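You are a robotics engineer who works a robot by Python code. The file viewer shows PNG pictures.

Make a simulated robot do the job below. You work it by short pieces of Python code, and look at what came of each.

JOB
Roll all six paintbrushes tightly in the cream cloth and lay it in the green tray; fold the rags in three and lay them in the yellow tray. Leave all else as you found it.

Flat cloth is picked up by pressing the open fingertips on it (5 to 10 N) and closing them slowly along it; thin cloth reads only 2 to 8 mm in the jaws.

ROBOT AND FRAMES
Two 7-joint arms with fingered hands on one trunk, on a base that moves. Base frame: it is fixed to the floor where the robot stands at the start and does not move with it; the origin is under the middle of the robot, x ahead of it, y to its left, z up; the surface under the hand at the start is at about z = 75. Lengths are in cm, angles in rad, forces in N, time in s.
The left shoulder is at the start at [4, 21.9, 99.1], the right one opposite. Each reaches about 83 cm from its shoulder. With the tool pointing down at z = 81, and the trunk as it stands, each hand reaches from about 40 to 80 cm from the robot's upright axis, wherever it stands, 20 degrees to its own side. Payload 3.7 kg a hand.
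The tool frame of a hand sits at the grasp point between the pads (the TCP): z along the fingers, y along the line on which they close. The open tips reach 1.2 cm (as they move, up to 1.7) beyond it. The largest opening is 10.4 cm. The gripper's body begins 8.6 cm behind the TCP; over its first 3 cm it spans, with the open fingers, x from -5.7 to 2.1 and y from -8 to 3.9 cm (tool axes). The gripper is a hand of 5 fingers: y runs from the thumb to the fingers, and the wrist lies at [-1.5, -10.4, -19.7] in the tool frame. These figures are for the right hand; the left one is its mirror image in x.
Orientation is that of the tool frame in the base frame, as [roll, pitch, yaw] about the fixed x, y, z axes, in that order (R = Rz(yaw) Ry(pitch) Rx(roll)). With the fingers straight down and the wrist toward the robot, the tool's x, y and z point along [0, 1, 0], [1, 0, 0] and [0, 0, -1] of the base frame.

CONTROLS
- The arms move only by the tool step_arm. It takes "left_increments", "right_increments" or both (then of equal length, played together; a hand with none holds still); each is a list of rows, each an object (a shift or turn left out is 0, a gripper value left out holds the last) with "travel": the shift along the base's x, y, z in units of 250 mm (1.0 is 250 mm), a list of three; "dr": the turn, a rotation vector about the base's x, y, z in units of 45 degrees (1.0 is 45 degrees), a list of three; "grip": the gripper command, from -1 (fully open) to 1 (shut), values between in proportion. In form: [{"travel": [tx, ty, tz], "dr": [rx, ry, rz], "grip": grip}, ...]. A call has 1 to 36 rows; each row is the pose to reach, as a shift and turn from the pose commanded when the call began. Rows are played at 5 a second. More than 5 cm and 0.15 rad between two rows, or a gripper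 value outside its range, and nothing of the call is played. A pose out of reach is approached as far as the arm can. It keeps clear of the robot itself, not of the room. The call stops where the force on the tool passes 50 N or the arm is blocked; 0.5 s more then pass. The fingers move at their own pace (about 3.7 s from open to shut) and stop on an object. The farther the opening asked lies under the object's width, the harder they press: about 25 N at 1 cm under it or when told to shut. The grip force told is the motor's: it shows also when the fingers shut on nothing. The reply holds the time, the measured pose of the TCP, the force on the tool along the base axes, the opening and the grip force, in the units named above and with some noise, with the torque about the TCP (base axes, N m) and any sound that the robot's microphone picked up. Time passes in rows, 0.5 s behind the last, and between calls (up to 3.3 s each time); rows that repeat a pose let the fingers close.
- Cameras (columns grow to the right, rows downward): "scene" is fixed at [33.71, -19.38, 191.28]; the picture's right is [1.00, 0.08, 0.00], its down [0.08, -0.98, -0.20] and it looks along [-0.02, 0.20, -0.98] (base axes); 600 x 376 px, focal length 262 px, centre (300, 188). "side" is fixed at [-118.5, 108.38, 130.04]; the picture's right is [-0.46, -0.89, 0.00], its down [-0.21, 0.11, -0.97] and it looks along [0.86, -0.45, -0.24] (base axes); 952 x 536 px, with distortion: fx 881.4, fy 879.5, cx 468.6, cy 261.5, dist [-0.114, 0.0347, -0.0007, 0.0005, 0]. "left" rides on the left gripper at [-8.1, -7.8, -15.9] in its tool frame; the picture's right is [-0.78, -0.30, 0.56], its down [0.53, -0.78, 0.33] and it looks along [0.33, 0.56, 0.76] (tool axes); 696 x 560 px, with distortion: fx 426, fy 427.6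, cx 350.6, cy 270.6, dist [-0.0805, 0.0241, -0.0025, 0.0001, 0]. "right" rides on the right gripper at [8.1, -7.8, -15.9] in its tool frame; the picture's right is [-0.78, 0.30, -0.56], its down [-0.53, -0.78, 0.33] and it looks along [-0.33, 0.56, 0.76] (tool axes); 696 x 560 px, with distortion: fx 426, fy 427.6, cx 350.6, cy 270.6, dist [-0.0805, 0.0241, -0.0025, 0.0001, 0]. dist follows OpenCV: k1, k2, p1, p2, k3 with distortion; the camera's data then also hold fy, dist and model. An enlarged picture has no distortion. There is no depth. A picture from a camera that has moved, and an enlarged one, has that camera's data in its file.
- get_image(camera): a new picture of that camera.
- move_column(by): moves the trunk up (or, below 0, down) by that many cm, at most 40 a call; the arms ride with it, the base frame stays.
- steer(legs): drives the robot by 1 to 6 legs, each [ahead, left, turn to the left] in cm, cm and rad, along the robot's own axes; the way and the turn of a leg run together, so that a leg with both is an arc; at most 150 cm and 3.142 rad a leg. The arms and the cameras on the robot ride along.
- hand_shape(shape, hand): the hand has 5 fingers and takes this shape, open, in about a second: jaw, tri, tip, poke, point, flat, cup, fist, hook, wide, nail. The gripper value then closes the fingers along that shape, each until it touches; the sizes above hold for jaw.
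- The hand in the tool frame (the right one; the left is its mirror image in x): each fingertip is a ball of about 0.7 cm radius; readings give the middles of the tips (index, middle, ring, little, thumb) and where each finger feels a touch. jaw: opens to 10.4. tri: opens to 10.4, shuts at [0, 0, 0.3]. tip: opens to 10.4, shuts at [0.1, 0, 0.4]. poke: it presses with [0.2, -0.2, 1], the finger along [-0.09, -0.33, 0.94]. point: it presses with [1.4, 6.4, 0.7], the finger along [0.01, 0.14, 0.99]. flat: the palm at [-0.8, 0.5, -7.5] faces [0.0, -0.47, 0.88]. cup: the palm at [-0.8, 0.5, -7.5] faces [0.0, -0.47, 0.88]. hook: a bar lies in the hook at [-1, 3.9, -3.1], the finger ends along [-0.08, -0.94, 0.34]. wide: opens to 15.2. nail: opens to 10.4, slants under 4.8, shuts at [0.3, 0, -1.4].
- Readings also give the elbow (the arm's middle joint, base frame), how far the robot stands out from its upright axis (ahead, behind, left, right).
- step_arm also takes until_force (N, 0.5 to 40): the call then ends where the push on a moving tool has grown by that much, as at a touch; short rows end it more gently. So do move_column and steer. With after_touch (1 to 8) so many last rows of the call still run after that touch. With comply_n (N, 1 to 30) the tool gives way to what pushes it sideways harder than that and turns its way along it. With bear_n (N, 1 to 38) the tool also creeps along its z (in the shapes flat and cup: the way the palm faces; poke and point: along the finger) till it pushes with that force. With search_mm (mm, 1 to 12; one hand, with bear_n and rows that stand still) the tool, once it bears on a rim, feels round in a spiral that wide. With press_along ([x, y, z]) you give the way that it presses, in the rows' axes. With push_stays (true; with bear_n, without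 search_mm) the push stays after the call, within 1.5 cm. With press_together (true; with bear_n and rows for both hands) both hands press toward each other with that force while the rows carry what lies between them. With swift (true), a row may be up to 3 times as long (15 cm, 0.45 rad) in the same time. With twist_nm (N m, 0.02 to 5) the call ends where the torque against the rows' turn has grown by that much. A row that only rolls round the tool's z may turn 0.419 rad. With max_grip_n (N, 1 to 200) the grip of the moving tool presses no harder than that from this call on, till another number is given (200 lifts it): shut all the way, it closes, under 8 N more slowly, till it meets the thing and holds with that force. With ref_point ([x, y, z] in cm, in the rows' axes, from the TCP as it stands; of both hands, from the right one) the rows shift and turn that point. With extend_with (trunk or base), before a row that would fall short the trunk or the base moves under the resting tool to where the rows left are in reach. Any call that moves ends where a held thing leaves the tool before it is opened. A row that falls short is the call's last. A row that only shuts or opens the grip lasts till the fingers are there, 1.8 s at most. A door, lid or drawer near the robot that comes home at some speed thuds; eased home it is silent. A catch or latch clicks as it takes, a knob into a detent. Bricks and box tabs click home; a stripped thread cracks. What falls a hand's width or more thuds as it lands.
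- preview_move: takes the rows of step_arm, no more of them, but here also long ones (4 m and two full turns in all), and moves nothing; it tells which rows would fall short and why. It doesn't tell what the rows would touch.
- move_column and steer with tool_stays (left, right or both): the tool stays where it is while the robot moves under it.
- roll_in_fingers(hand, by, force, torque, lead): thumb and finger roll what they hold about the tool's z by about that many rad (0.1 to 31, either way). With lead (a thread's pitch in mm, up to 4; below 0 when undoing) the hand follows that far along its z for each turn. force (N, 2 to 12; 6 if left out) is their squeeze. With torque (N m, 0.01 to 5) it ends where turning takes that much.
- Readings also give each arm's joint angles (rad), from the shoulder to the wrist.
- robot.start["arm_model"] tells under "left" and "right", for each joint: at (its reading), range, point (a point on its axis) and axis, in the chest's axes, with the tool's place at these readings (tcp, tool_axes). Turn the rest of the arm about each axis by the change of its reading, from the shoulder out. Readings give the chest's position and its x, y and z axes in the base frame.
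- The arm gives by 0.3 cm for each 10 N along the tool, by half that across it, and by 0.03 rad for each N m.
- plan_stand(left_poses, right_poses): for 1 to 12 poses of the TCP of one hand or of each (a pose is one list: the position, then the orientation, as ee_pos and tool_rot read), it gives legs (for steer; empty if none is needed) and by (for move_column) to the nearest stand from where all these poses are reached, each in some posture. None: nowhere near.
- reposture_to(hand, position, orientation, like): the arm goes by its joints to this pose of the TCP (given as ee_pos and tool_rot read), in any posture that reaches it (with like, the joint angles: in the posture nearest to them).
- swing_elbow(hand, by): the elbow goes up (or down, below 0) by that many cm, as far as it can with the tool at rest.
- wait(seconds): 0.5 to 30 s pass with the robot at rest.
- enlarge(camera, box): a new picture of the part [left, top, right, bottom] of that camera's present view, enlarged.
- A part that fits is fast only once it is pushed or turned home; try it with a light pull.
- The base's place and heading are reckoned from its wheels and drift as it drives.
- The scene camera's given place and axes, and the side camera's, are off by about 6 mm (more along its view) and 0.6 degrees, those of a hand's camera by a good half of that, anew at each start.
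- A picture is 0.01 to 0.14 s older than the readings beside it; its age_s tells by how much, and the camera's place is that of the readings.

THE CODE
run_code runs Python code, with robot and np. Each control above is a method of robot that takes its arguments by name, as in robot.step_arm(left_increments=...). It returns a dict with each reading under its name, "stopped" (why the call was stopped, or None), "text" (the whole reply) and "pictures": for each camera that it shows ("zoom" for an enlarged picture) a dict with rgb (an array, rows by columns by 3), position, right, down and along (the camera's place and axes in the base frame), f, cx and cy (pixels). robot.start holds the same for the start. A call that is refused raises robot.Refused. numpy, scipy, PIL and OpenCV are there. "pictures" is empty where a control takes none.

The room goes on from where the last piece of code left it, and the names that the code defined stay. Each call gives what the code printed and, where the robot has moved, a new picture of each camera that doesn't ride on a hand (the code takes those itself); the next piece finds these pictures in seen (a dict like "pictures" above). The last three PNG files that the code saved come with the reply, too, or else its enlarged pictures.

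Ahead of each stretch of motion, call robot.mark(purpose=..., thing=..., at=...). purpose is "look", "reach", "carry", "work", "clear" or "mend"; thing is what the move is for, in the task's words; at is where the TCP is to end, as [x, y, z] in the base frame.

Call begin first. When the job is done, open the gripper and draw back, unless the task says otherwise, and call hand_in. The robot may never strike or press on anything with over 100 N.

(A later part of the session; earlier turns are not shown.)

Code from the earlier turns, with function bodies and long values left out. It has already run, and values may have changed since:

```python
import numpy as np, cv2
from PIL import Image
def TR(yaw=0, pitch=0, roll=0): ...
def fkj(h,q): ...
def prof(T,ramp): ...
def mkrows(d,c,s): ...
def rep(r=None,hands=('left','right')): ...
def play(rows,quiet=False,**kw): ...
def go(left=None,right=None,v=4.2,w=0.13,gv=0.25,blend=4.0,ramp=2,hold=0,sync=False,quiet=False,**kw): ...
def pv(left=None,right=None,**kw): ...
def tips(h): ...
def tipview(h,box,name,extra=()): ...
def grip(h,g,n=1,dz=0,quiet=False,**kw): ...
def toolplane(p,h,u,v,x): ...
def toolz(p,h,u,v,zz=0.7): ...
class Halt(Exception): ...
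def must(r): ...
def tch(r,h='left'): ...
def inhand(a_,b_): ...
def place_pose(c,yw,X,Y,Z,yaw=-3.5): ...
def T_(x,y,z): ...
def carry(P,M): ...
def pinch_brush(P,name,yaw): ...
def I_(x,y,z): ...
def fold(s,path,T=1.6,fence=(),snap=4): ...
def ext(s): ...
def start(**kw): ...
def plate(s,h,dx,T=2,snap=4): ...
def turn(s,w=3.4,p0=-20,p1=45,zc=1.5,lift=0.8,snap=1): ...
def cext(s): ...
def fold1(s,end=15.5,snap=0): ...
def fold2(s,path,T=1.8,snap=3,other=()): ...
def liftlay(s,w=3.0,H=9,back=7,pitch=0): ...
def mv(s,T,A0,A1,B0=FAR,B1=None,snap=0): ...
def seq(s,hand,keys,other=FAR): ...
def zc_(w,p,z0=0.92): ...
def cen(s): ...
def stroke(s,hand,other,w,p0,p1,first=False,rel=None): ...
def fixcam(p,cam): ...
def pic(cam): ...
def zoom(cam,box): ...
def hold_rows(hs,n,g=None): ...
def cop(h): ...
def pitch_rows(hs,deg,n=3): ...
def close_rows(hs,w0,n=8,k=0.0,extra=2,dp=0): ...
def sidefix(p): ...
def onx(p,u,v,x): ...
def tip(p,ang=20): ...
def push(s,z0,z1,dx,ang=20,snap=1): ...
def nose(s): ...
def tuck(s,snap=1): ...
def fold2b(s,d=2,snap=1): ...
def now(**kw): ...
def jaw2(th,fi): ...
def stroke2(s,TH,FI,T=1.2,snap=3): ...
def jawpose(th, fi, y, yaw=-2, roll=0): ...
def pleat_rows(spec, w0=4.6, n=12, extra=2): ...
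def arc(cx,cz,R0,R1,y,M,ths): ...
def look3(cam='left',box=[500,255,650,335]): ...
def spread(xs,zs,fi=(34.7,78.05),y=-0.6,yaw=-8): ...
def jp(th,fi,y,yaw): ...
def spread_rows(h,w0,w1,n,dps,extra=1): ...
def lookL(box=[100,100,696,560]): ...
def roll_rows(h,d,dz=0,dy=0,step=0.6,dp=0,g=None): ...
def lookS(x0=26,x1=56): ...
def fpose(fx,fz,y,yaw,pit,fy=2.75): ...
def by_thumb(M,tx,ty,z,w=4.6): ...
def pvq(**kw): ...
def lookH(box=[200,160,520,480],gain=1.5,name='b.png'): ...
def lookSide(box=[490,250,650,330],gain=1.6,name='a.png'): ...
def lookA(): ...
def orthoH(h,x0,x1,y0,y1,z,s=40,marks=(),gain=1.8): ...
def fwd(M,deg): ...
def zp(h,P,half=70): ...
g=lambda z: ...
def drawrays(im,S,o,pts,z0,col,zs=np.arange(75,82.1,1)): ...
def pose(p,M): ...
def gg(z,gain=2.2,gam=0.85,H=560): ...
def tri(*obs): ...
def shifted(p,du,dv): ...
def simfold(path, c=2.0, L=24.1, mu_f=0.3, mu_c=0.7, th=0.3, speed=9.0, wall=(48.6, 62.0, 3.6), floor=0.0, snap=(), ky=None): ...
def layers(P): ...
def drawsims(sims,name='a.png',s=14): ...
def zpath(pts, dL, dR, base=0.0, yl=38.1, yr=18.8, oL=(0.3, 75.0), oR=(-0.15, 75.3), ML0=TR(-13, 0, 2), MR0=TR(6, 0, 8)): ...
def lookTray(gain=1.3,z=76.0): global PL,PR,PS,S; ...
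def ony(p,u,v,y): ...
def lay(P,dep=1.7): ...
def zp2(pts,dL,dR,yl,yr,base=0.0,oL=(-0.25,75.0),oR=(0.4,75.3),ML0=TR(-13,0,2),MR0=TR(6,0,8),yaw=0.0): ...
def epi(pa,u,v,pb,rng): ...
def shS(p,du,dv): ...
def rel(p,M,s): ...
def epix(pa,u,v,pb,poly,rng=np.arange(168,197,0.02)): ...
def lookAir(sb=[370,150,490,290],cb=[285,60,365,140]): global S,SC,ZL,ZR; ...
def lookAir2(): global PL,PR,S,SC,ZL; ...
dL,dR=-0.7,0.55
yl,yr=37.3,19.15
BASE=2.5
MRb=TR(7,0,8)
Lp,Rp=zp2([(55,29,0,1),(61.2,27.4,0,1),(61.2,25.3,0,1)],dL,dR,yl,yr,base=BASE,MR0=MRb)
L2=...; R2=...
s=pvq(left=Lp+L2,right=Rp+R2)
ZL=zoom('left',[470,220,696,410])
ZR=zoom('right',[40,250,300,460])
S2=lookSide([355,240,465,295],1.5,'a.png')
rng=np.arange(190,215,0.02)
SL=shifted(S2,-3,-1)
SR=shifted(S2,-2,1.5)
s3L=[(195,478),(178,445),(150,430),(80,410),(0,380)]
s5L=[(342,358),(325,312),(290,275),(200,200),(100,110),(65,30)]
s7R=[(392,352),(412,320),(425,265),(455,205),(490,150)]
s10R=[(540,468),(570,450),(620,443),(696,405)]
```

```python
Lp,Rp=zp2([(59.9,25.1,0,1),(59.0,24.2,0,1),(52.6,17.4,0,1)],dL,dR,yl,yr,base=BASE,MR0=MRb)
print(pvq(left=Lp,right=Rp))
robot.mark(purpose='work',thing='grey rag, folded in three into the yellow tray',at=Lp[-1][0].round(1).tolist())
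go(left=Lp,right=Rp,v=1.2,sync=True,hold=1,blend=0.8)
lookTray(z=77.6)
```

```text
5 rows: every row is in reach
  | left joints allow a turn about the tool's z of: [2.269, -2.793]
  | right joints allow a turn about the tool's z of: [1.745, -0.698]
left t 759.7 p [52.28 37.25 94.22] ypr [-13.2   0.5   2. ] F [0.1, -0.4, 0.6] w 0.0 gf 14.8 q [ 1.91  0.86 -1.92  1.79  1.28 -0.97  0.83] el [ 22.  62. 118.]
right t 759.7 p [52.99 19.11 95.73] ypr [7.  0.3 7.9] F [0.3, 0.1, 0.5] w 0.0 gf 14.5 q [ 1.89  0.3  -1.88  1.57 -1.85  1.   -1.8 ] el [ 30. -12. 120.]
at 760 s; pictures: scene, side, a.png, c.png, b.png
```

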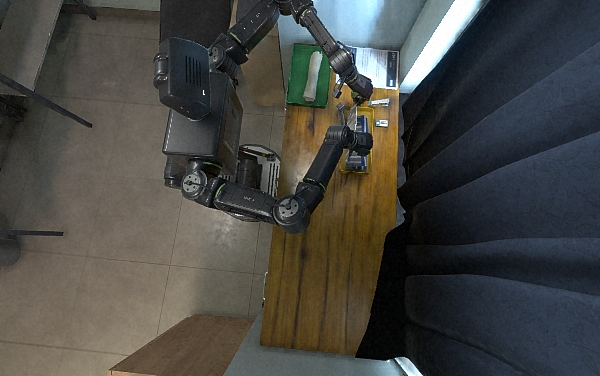

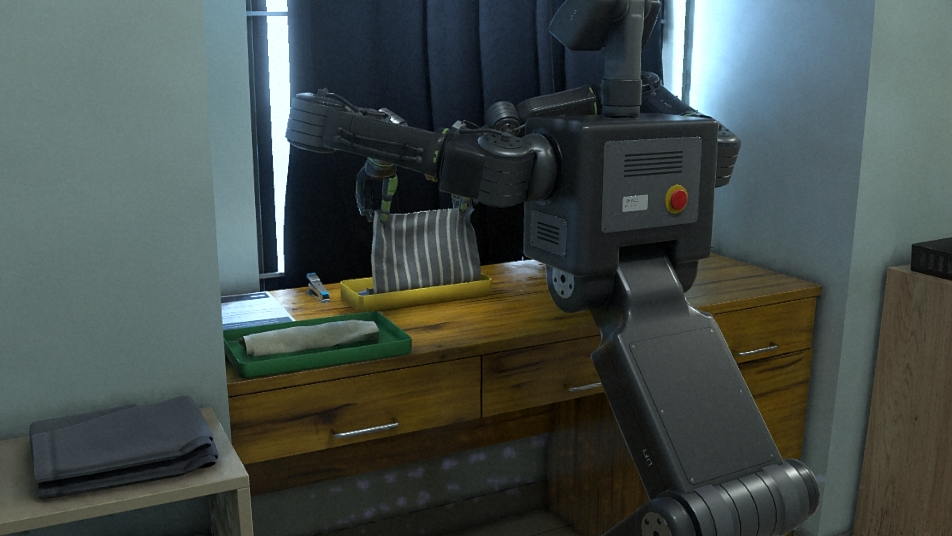

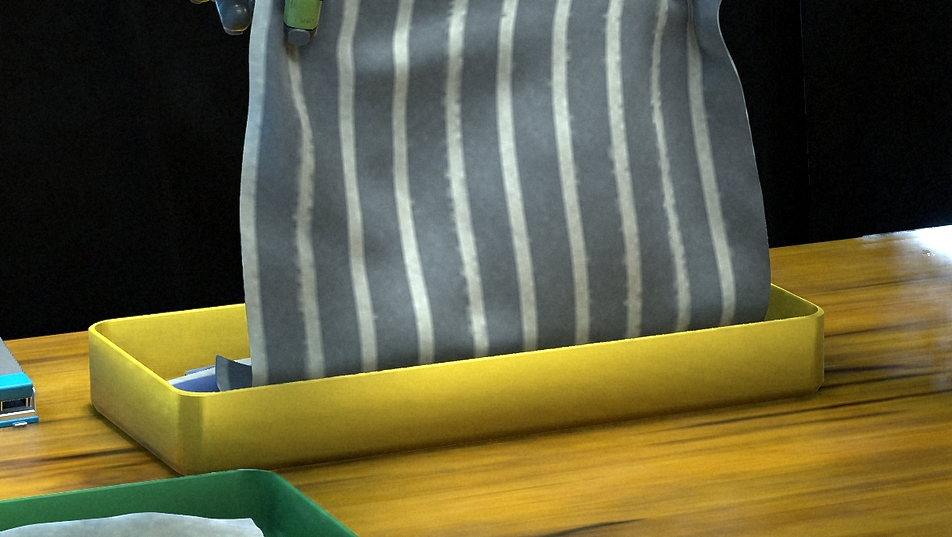

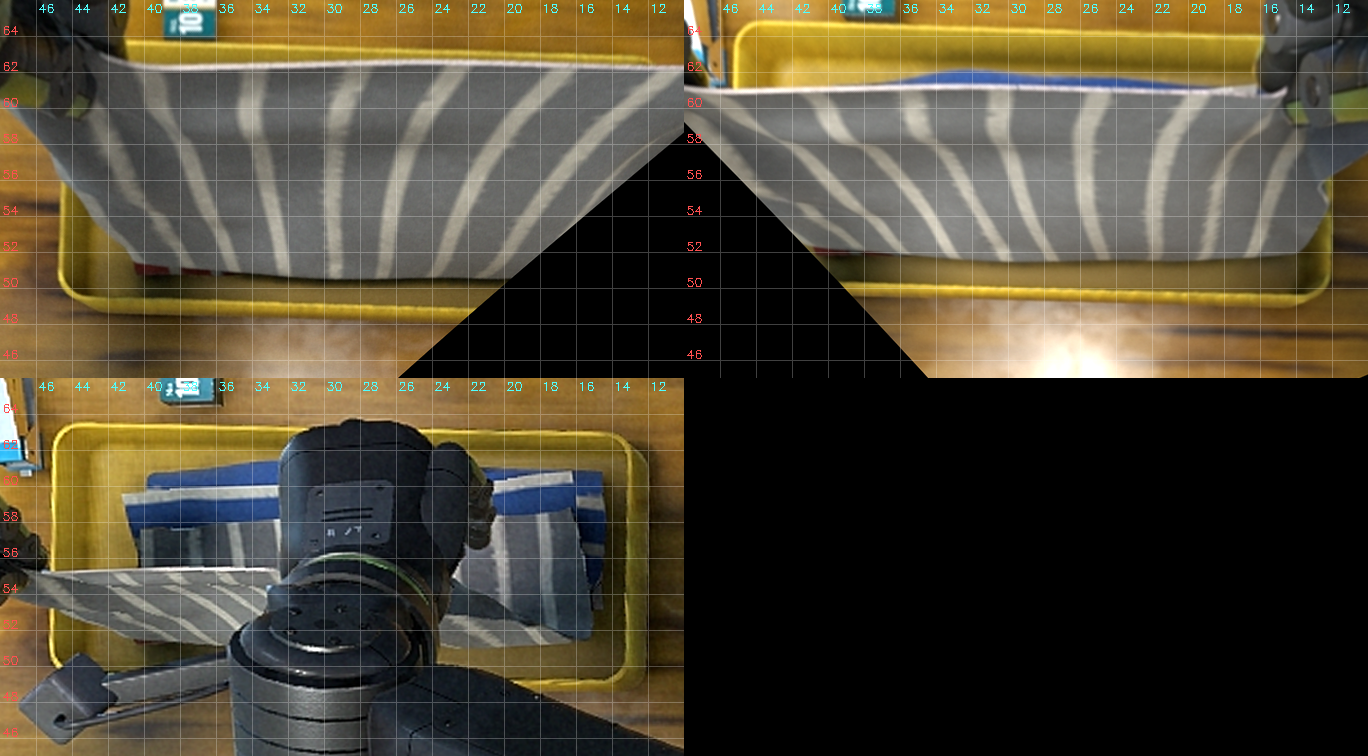

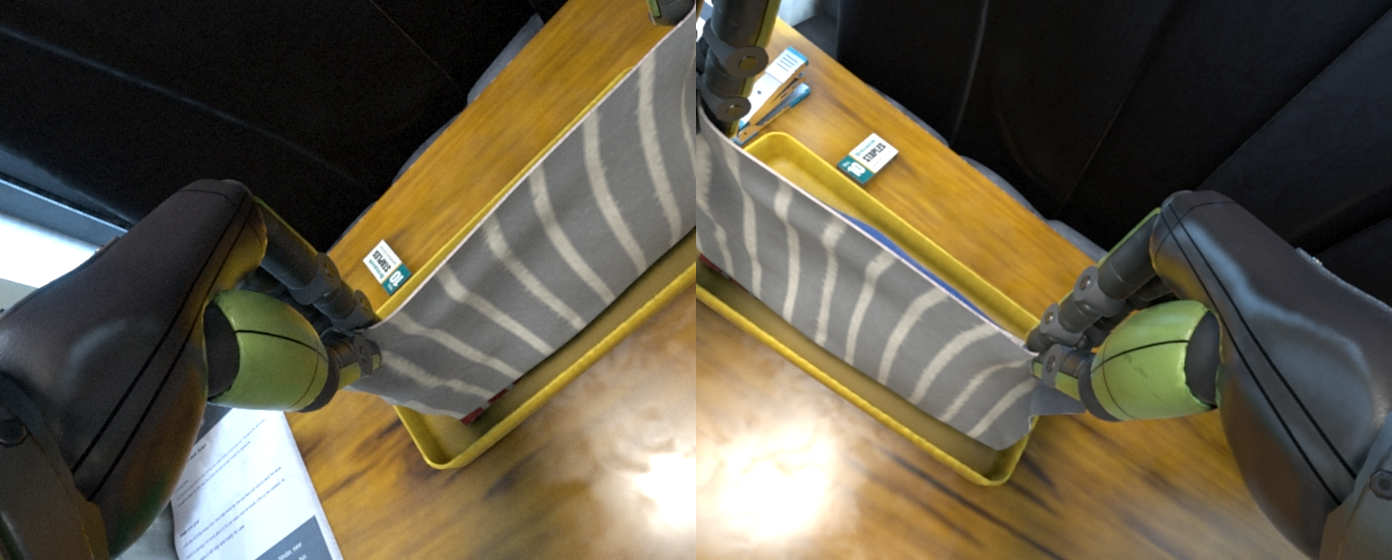

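```python
Lp,Rp=zp2([(59.5,23.8,0,1),(61.9,25.3,0,1)],dL,dR,yl,yr,base=BASE,MR0=MRb)
robot.mark(purpose='mend',thing='hem of the grey rag, 2 cm farther onto the stack',at=Lp[-1][0].round(1).tolist())
go(left=Lp,right=Rp,v=1.5,sync=True,hold=1,blend=1.5,quiet=True)
Lp,Rp=zp2([(61.7,24.8,0,1),(61.0,24.0,0,1),(54.0,17.0,0,1)],dL,dR,yl,yr,base=BASE,MR0=MRb)
robot.mark(purpose='work',thing='grey rag, folded in three into the yellow tray',at=Lp[-1][0].round(1).tolist())
go(left=Lp,right=Rp,v=1.2,sync=True,hold=1,blend=0.8)
lookTray(z=77.6)
```

```text
| left joints allow a turn about the tool's z of: [2.094, -2.618]
  | right joints allow a turn about the tool's z of: [1.571, -0.698]
left t 765.6 p [53.69 37.35 93.73] ypr [-12.8   0.2   1.8] F [0.0, -0.8, 0.6] w 0.0 gf 14.8 q [ 1.88  0.83 -1.92  1.74  1.28 -0.95  0.81] el [ 23.  61. 118.]
right t 765.6 p [54.31 19.1  95.36] ypr [7.  0.3 8.1] F [0.1, 0.3, 0.4] w 0.0 gf 15.0 q [ 1.88  0.28 -1.89  1.51 -1.83  0.98 -1.84] el [ 31. -12. 120.]
at 766 s; pictures: scene, side, a.png, c.png, b.png
```

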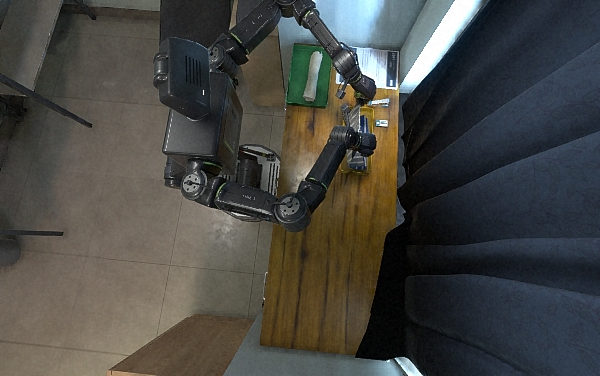

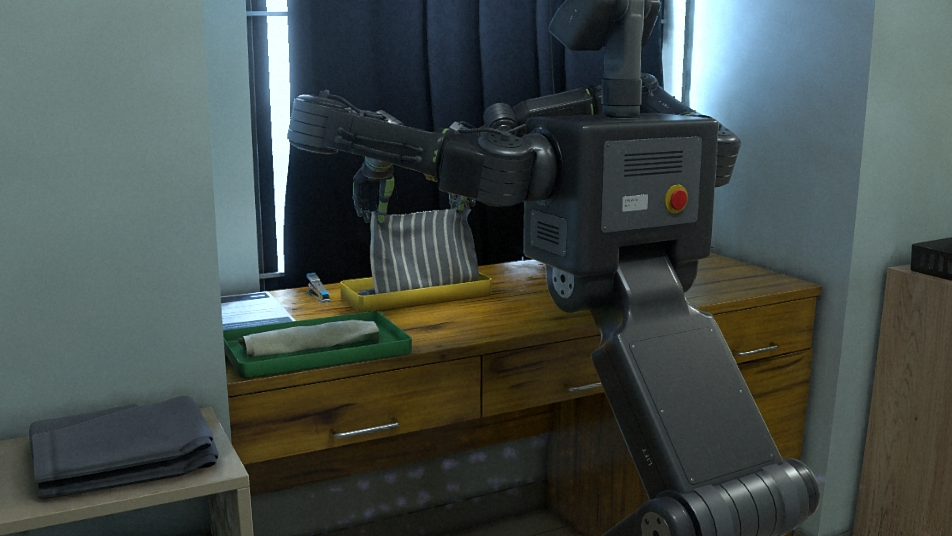

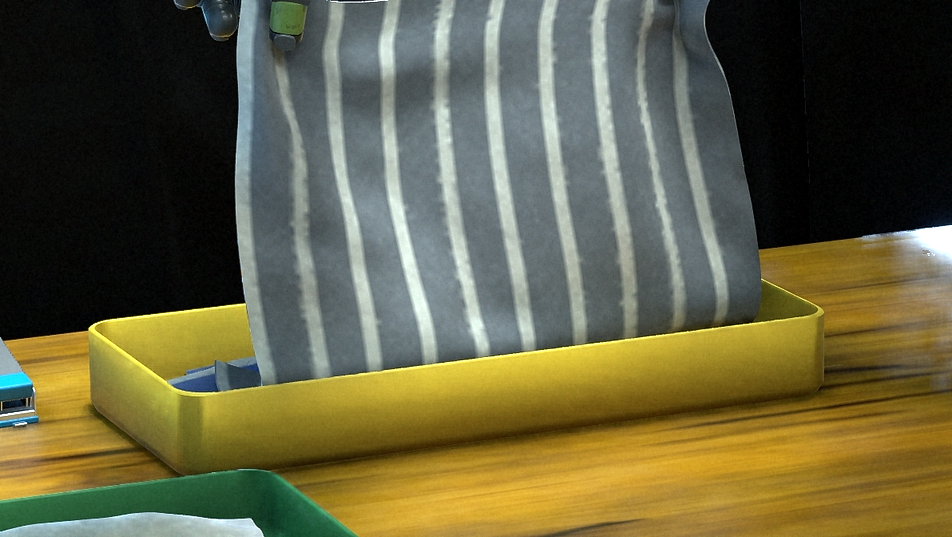

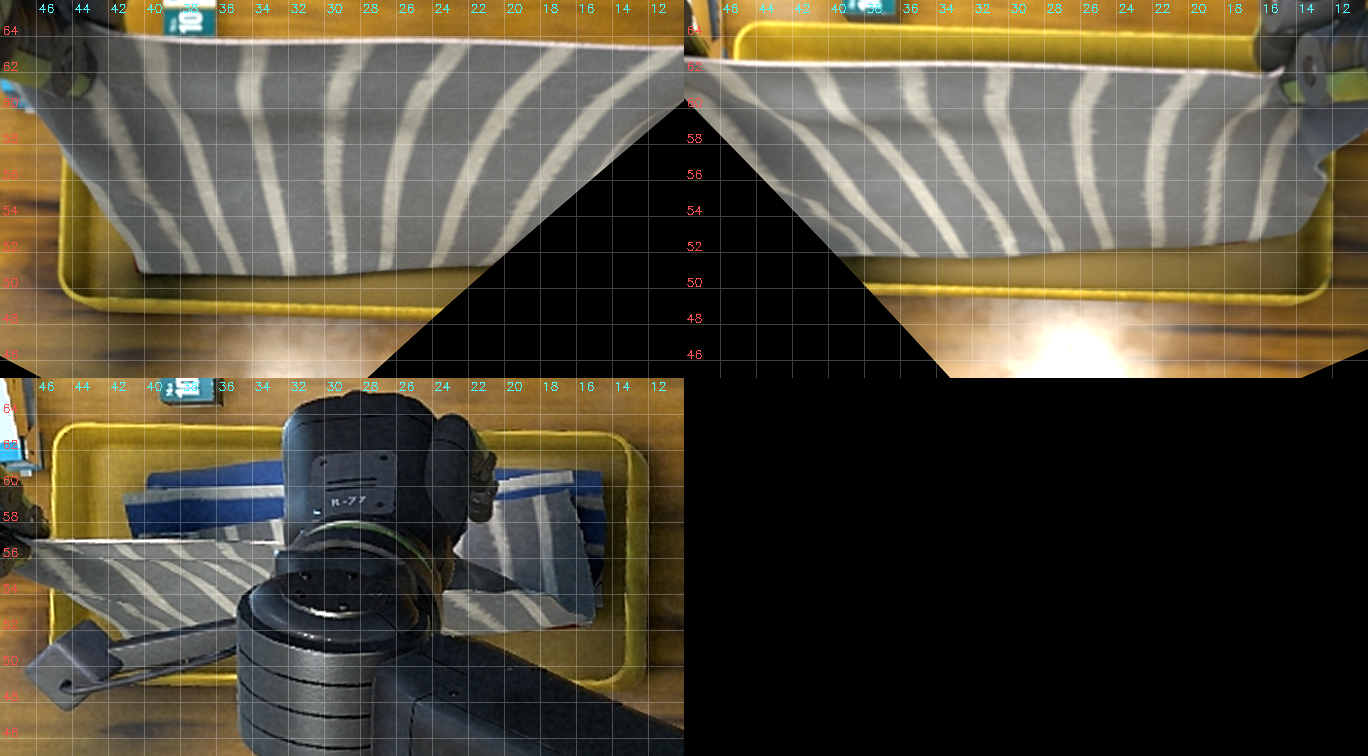

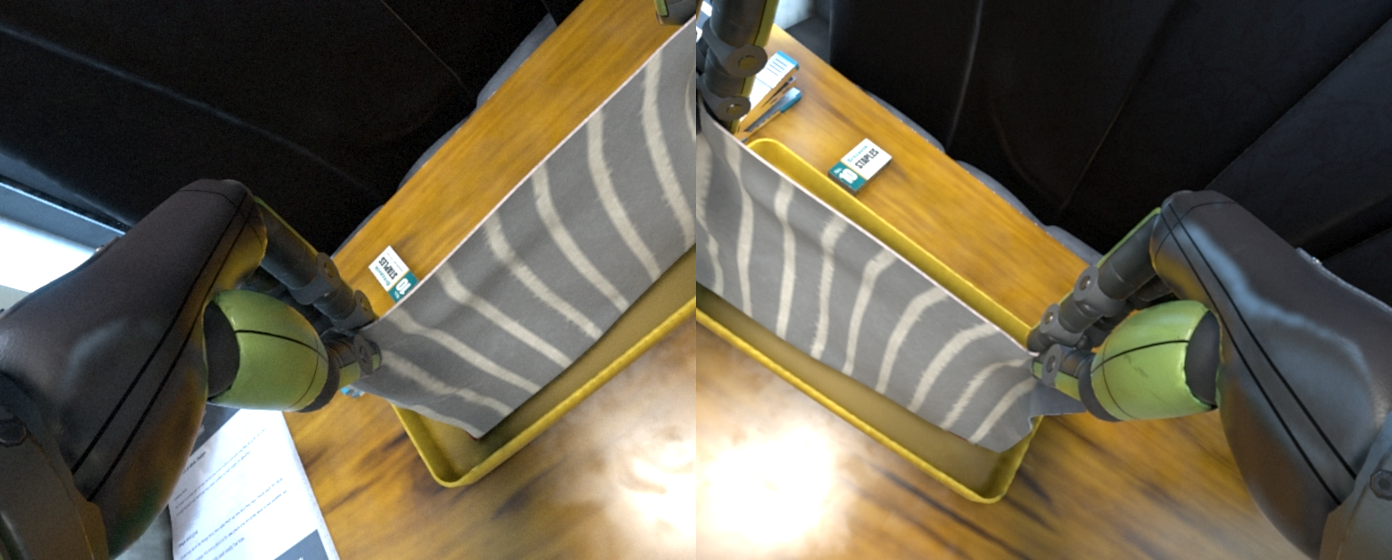

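```python
Z1=zoom('scene',[345,108,375,134]); Z2=zoom('scene',[341,150,371,176])
Image.fromarray(np.clip(np.vstack([Z1['rgb'],Z2['rgb']]).astype(float)*1.35,0,255).astype(np.uint8)).resize((900,1128),Image.LANCZOS).save('c.png')
S3=lookSide([350,270,400,302],1.7,'a.png')
```

```text
at 766 s; pictures: c.png, a.png
```

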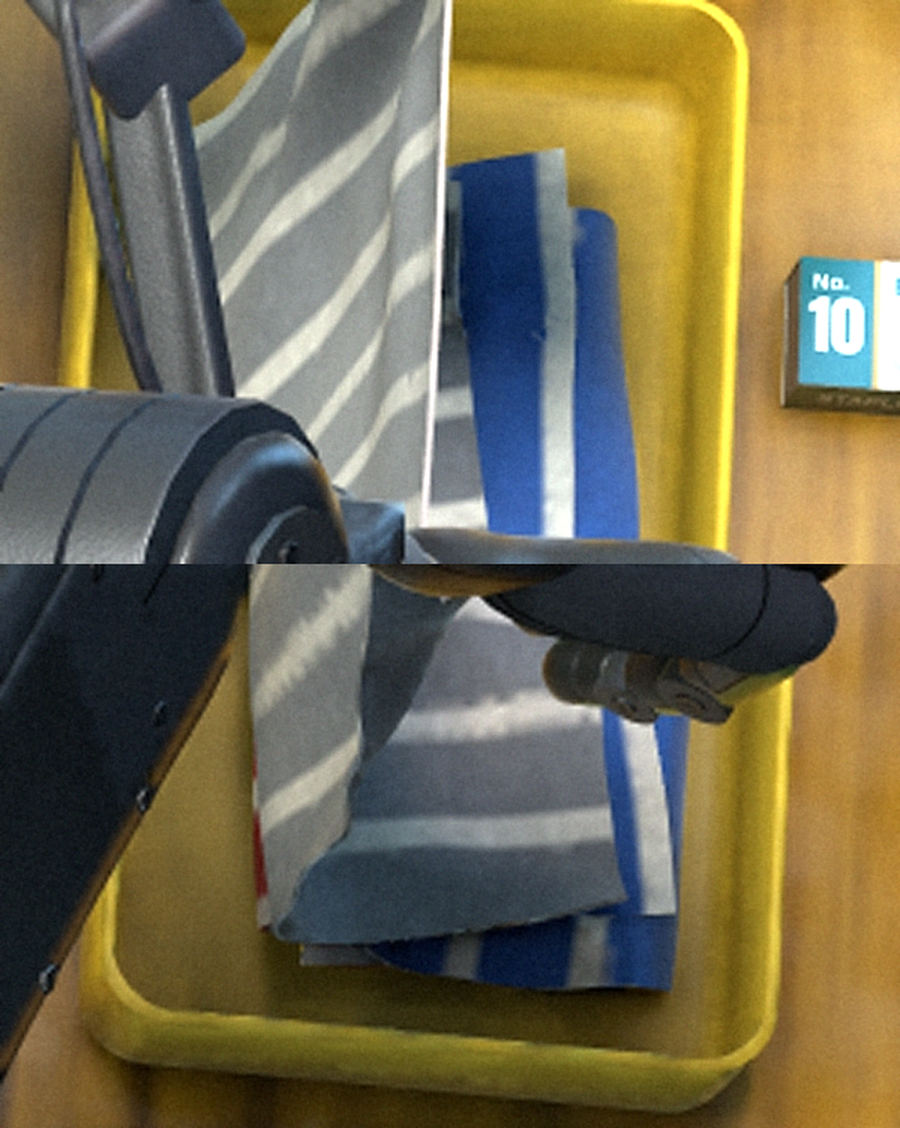

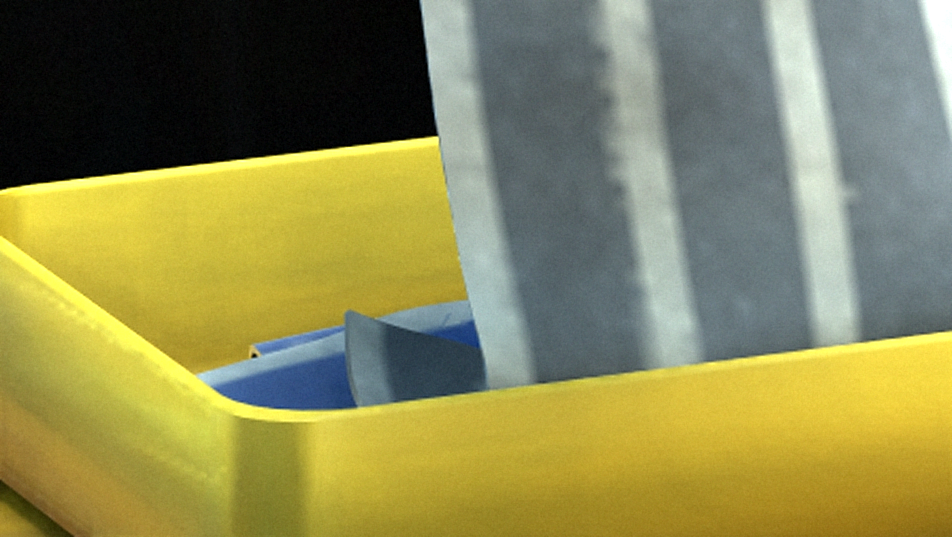

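```python
Lp,Rp=zp2([(58.5,22.8,0,1),(61.9,27.0,0,1),(61.9,25.6,0,1)],dL,dR,yl,yr,base=BASE,MR0=MRb,oL=(-0.05,75.0))
robot.mark(purpose='mend',thing='hem of the grey rag, squarely onto the stack',at=Lp[-1][0].round(1).tolist())
go(left=Lp,right=Rp,v=1.4,sync=True,hold=5,blend=0.8,quiet=True)
lookTray(z=77.8); rep()
```

```text
left t 769.4 p [ 61.95  37.27 102.42] ypr [-13.3  -0.2   1.9] F [0.1, -0.4, 0.5] w 0.0 gf 14.7 q [ 1.92  0.62 -1.81  1.26  1.55 -1.04  0.44] el [ 27.  56. 120.]
right t 769.4 p [ 62.32  19.18 103.99] ypr [ 6.9 -0.1  8. ] F [0.5, -0.1, 0.5] w 0.0 gf 15.0 q [ 1.9   0.12 -1.76  0.98 -1.59  1.07 -2.3 ] el [ 31.  -7. 121.]
at 770 s; pictures: scene, side, a.png, c.png, b.png
```

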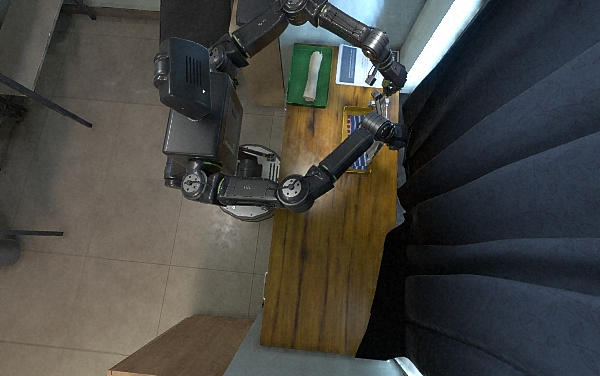

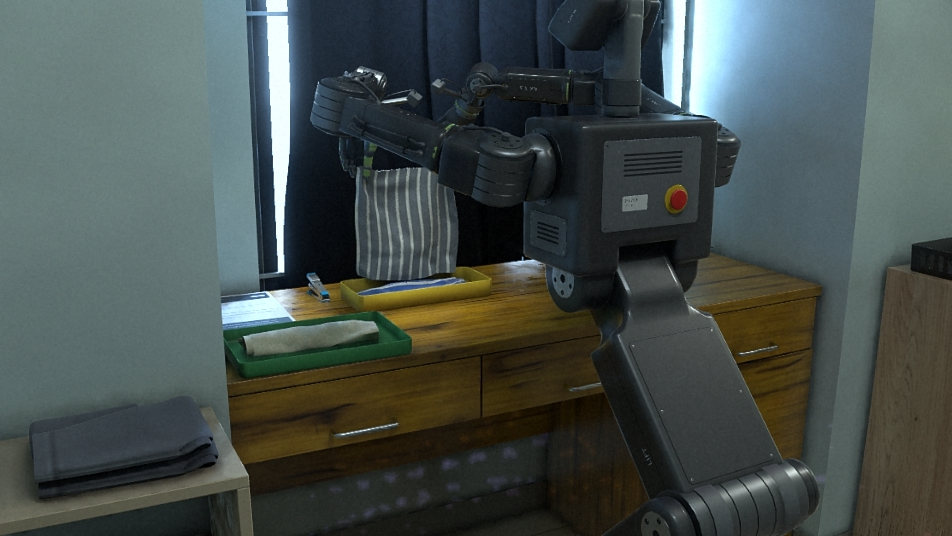

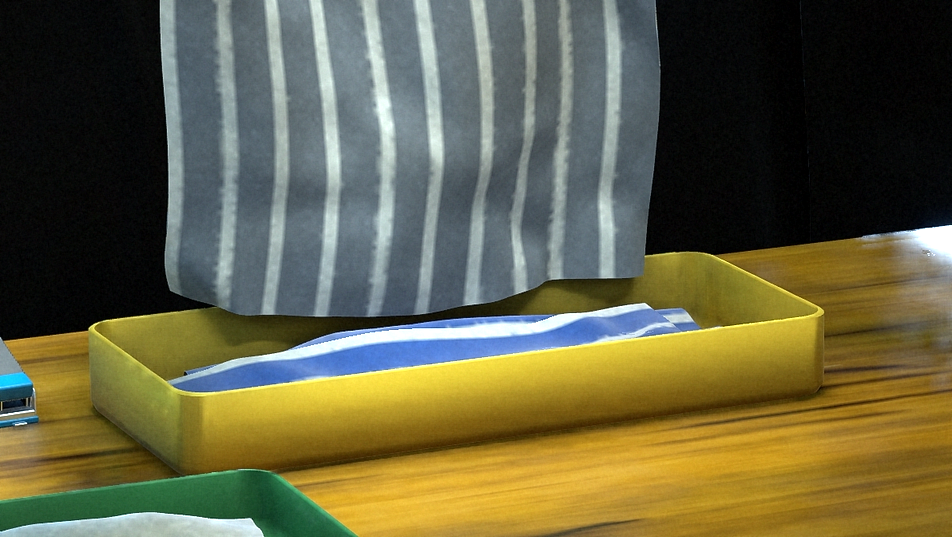

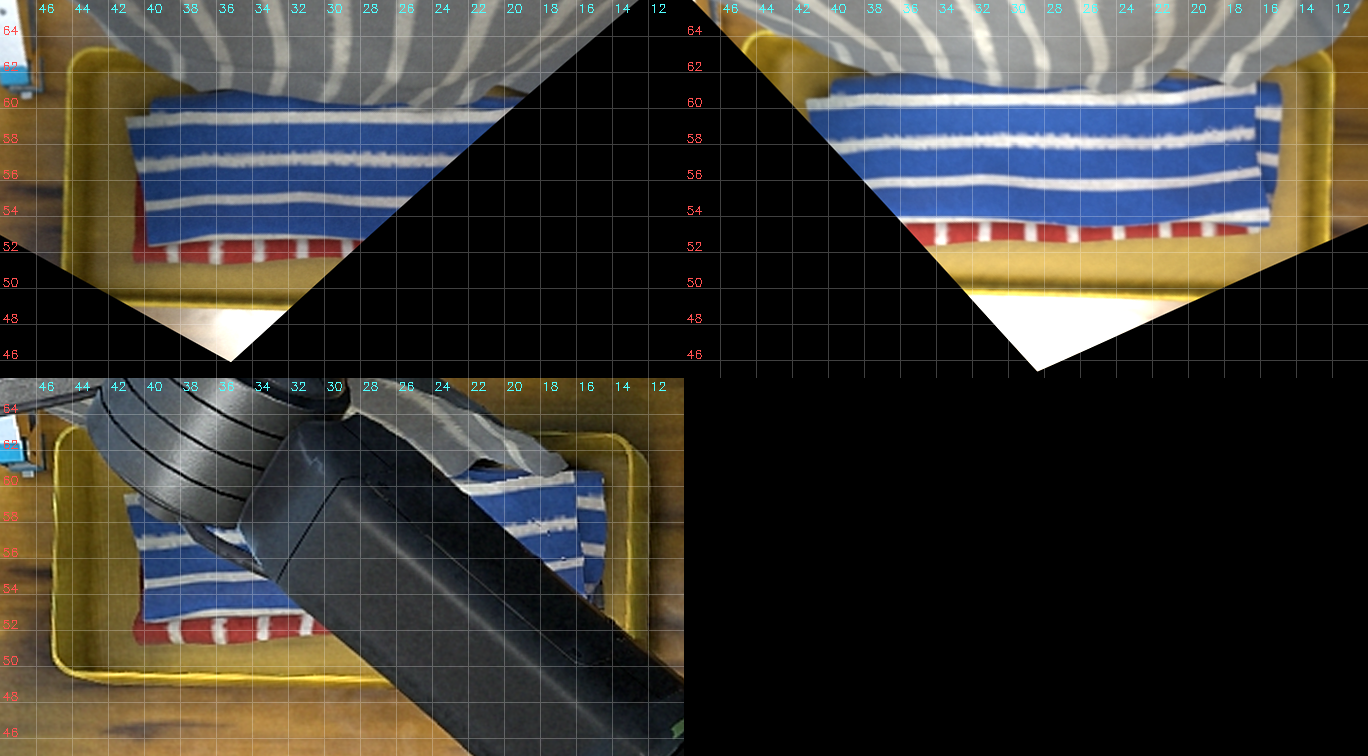

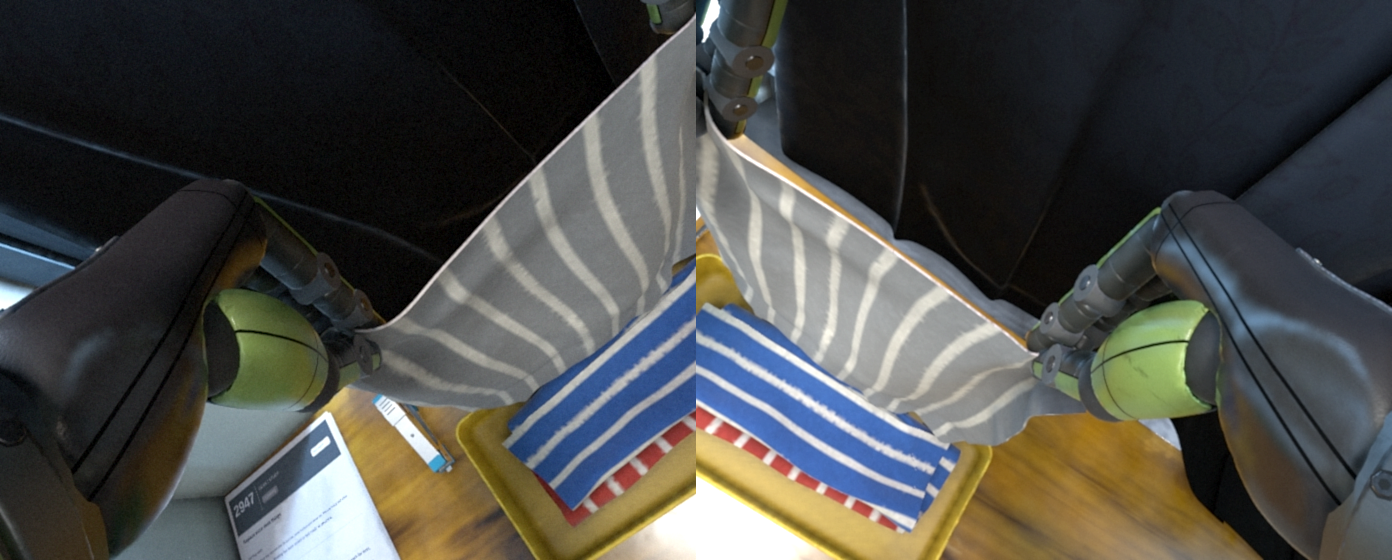

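```python
oL=(-0.15,75.0)
Lp,Rp=zp2([(61.7,24.4,0,1),(60.8,23.4,0,1),(54.1,16.8,0,1)],dL,dR,yl,yr,base=BASE,MR0=MRb,oL=oL)
robot.mark(purpose='work',thing='grey rag, folded in three into the yellow tray',at=Lp[-1][0].round(1).tolist())
go(left=Lp,right=Rp,v=1.1,sync=True,hold=1,blend=0.5)
lookTray(z=77.4)
```

```text
| left joints allow a turn about the tool's z of: [2.094, -2.618]
  | right joints allow a turn about the tool's z of: [1.571, -0.698]
left t 773.1 p [53.89 37.27 93.63] ypr [-12.7   0.1   2.2] F [-0.1, -0.7, 0.5] w 0.0 gf 14.8 q [ 1.89  0.82 -1.94  1.73  1.27 -0.94  0.82] el [ 23.  61. 118.]
right t 773.1 p [54.47 19.13 95.16] ypr [ 7.  -0.1  8. ] F [0.1, -0.1, 0.5] w 0.0 gf 15.3 q [ 1.88  0.28 -1.9   1.51 -1.84  0.96 -1.83] el [ 31. -12. 120.]
at 773 s; pictures: scene, side, a.png, c.png, b.png
```

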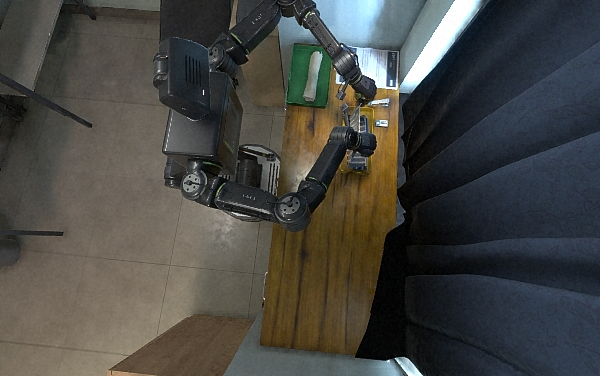

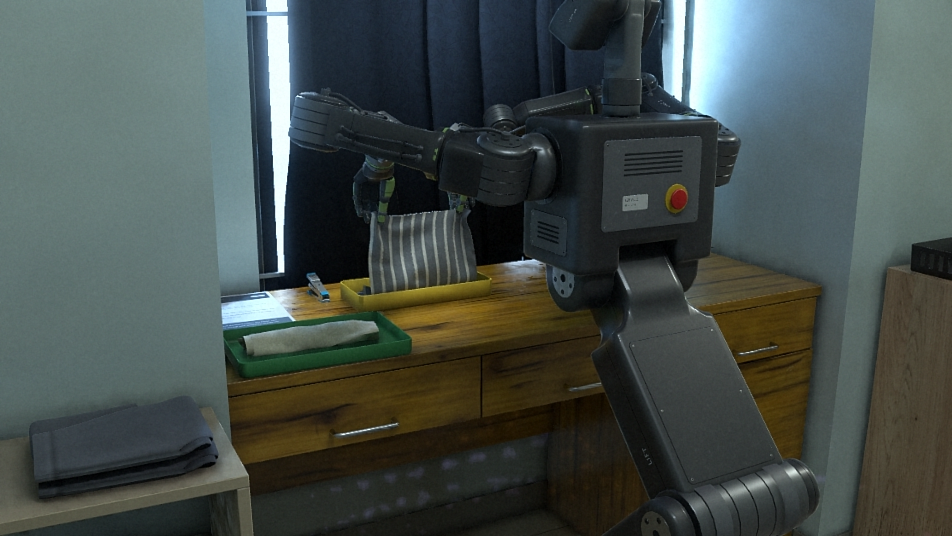

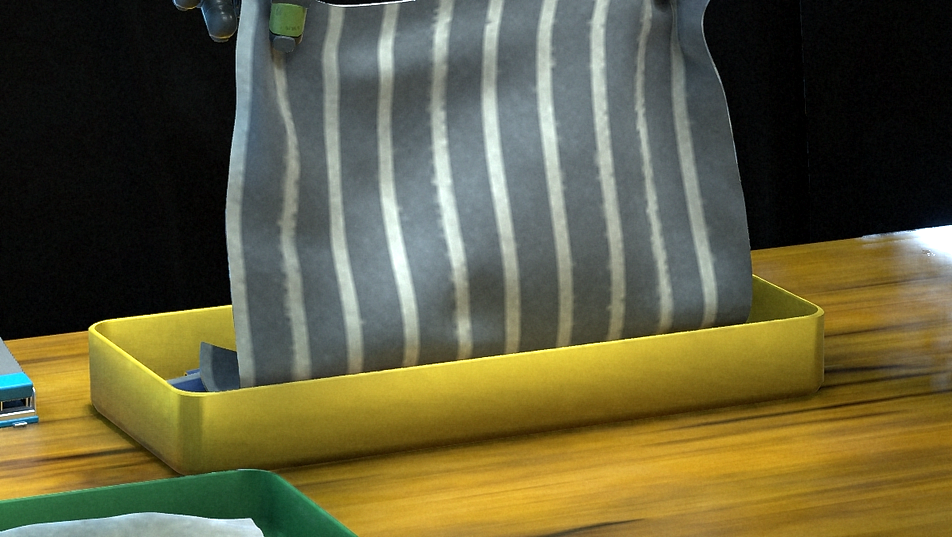

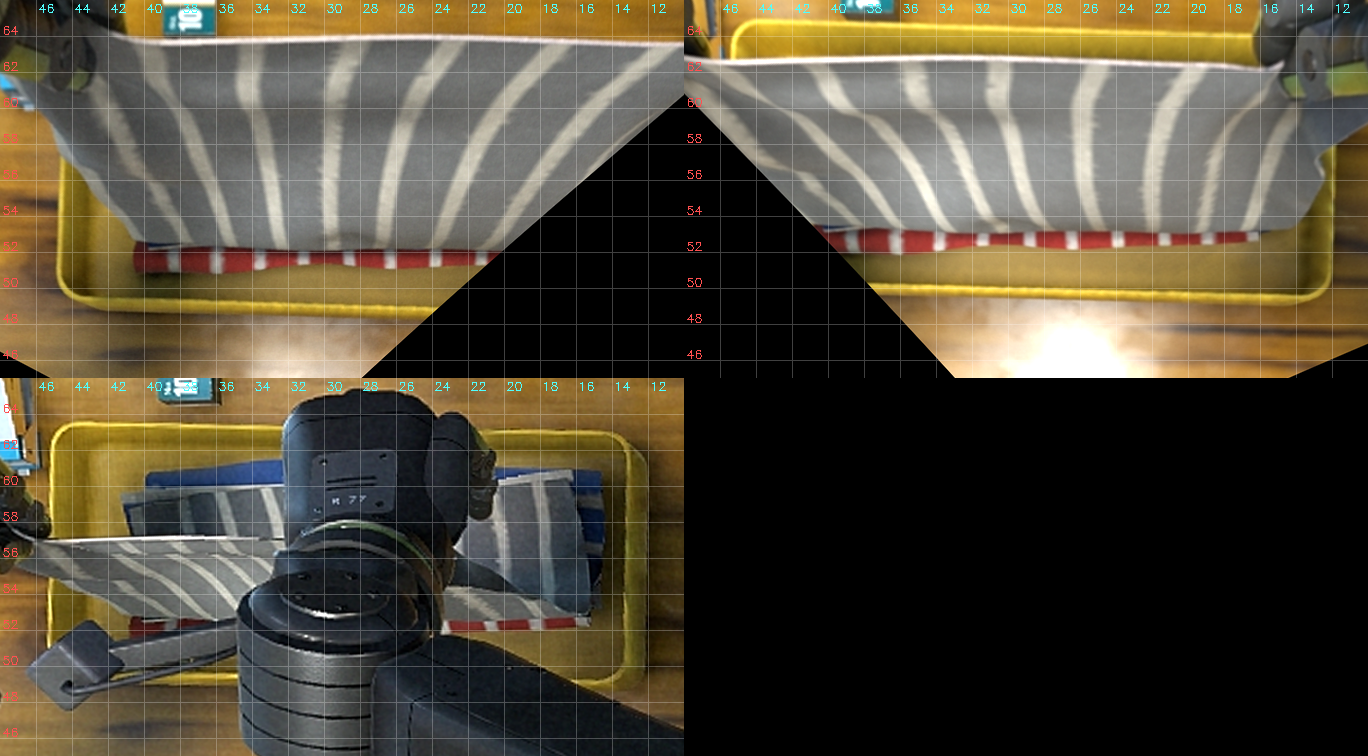

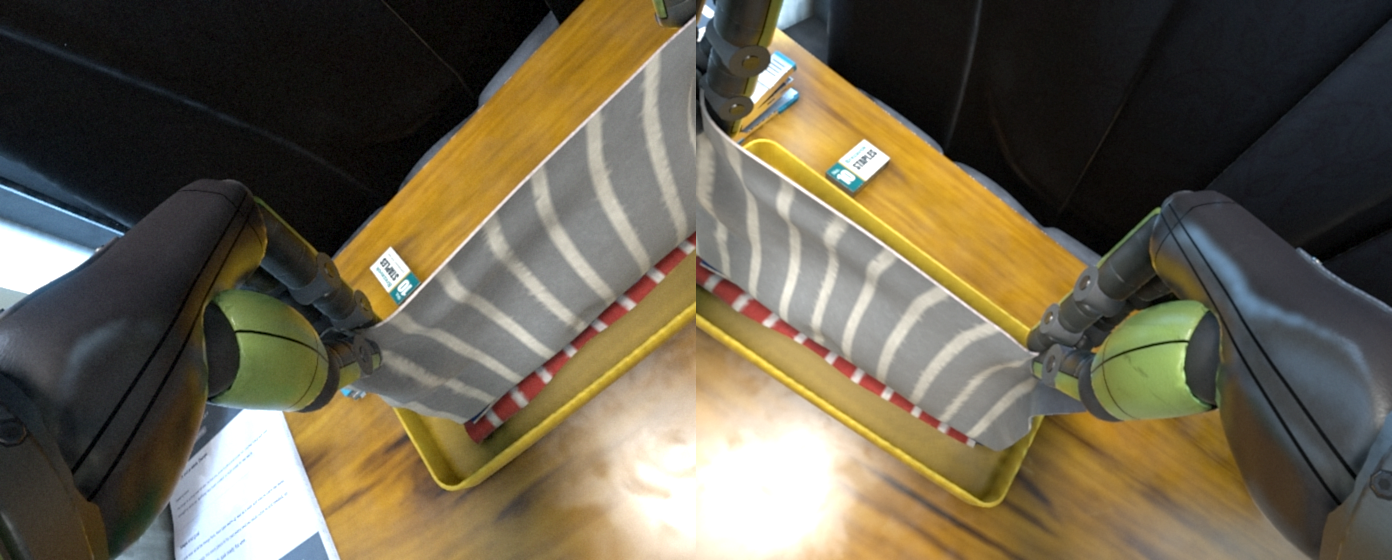

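```python
Lp,Rp=zp2([(54.2,15.3,0,1),(57.6,13.7,0,1),(63.2,7.8,0,0.7),(63.1,6.6,0,0.6)],dL,dR,yl,yr,base=BASE,MR0=MRb,oL=oL)
print(pvq(left=Lp,right=Rp),Lp[-1][0],Rp[-1][0])
# on the way back the longer side must end farther out, so the sign of the length offsets is mirrored
def zp3(pts):
    L,R=zp2(pts,dL,dR,yl,yr,base=BASE,MR0=MRb,oL=oL)
    for (x,h,pt,k),l,r in zip(pts,L,R):
        sg=1 if x>62 else -1
        l[0][0]+=(sg-1)*(1-k)*dL; r[0][0]+=(sg-1)*(1-k)*dR
    return L,R
go(left=Lp,right=Rp,v=1.3,sync=True,hold=1,blend=1)
lookTray(z=78.0)
```

```text
6 rows: every row is in reach [62.67 37.3  83.68] [63.72 19.15 84.73]
  | left joints allow a turn about the tool's z of: [1.047, -1.571]
  | right joints allow a turn about the tool's z of: [0.873, -0.349]
left t 776.6 p [62.72 37.31 83.7 ] ypr [-13.3   0.    2. ] F [-0.1, -0.6, 0.7] w 0.0 gf 15.0 q [ 1.63  0.59 -1.95  1.24  1.33 -0.7   0.61] el [ 28.  55. 112.]
right t 776.6 p [63.76 19.15 84.67] ypr [ 7.  -0.1  7.9] F [0.2, -0.1, 0.6] w 0.0 gf 15.2 q [ 1.6   0.08 -1.92  0.94 -1.79  0.77 -2.16] el [ 33.  -6. 111.]
at 777 s; pictures: scene, side, a.png, c.png, b.png
```

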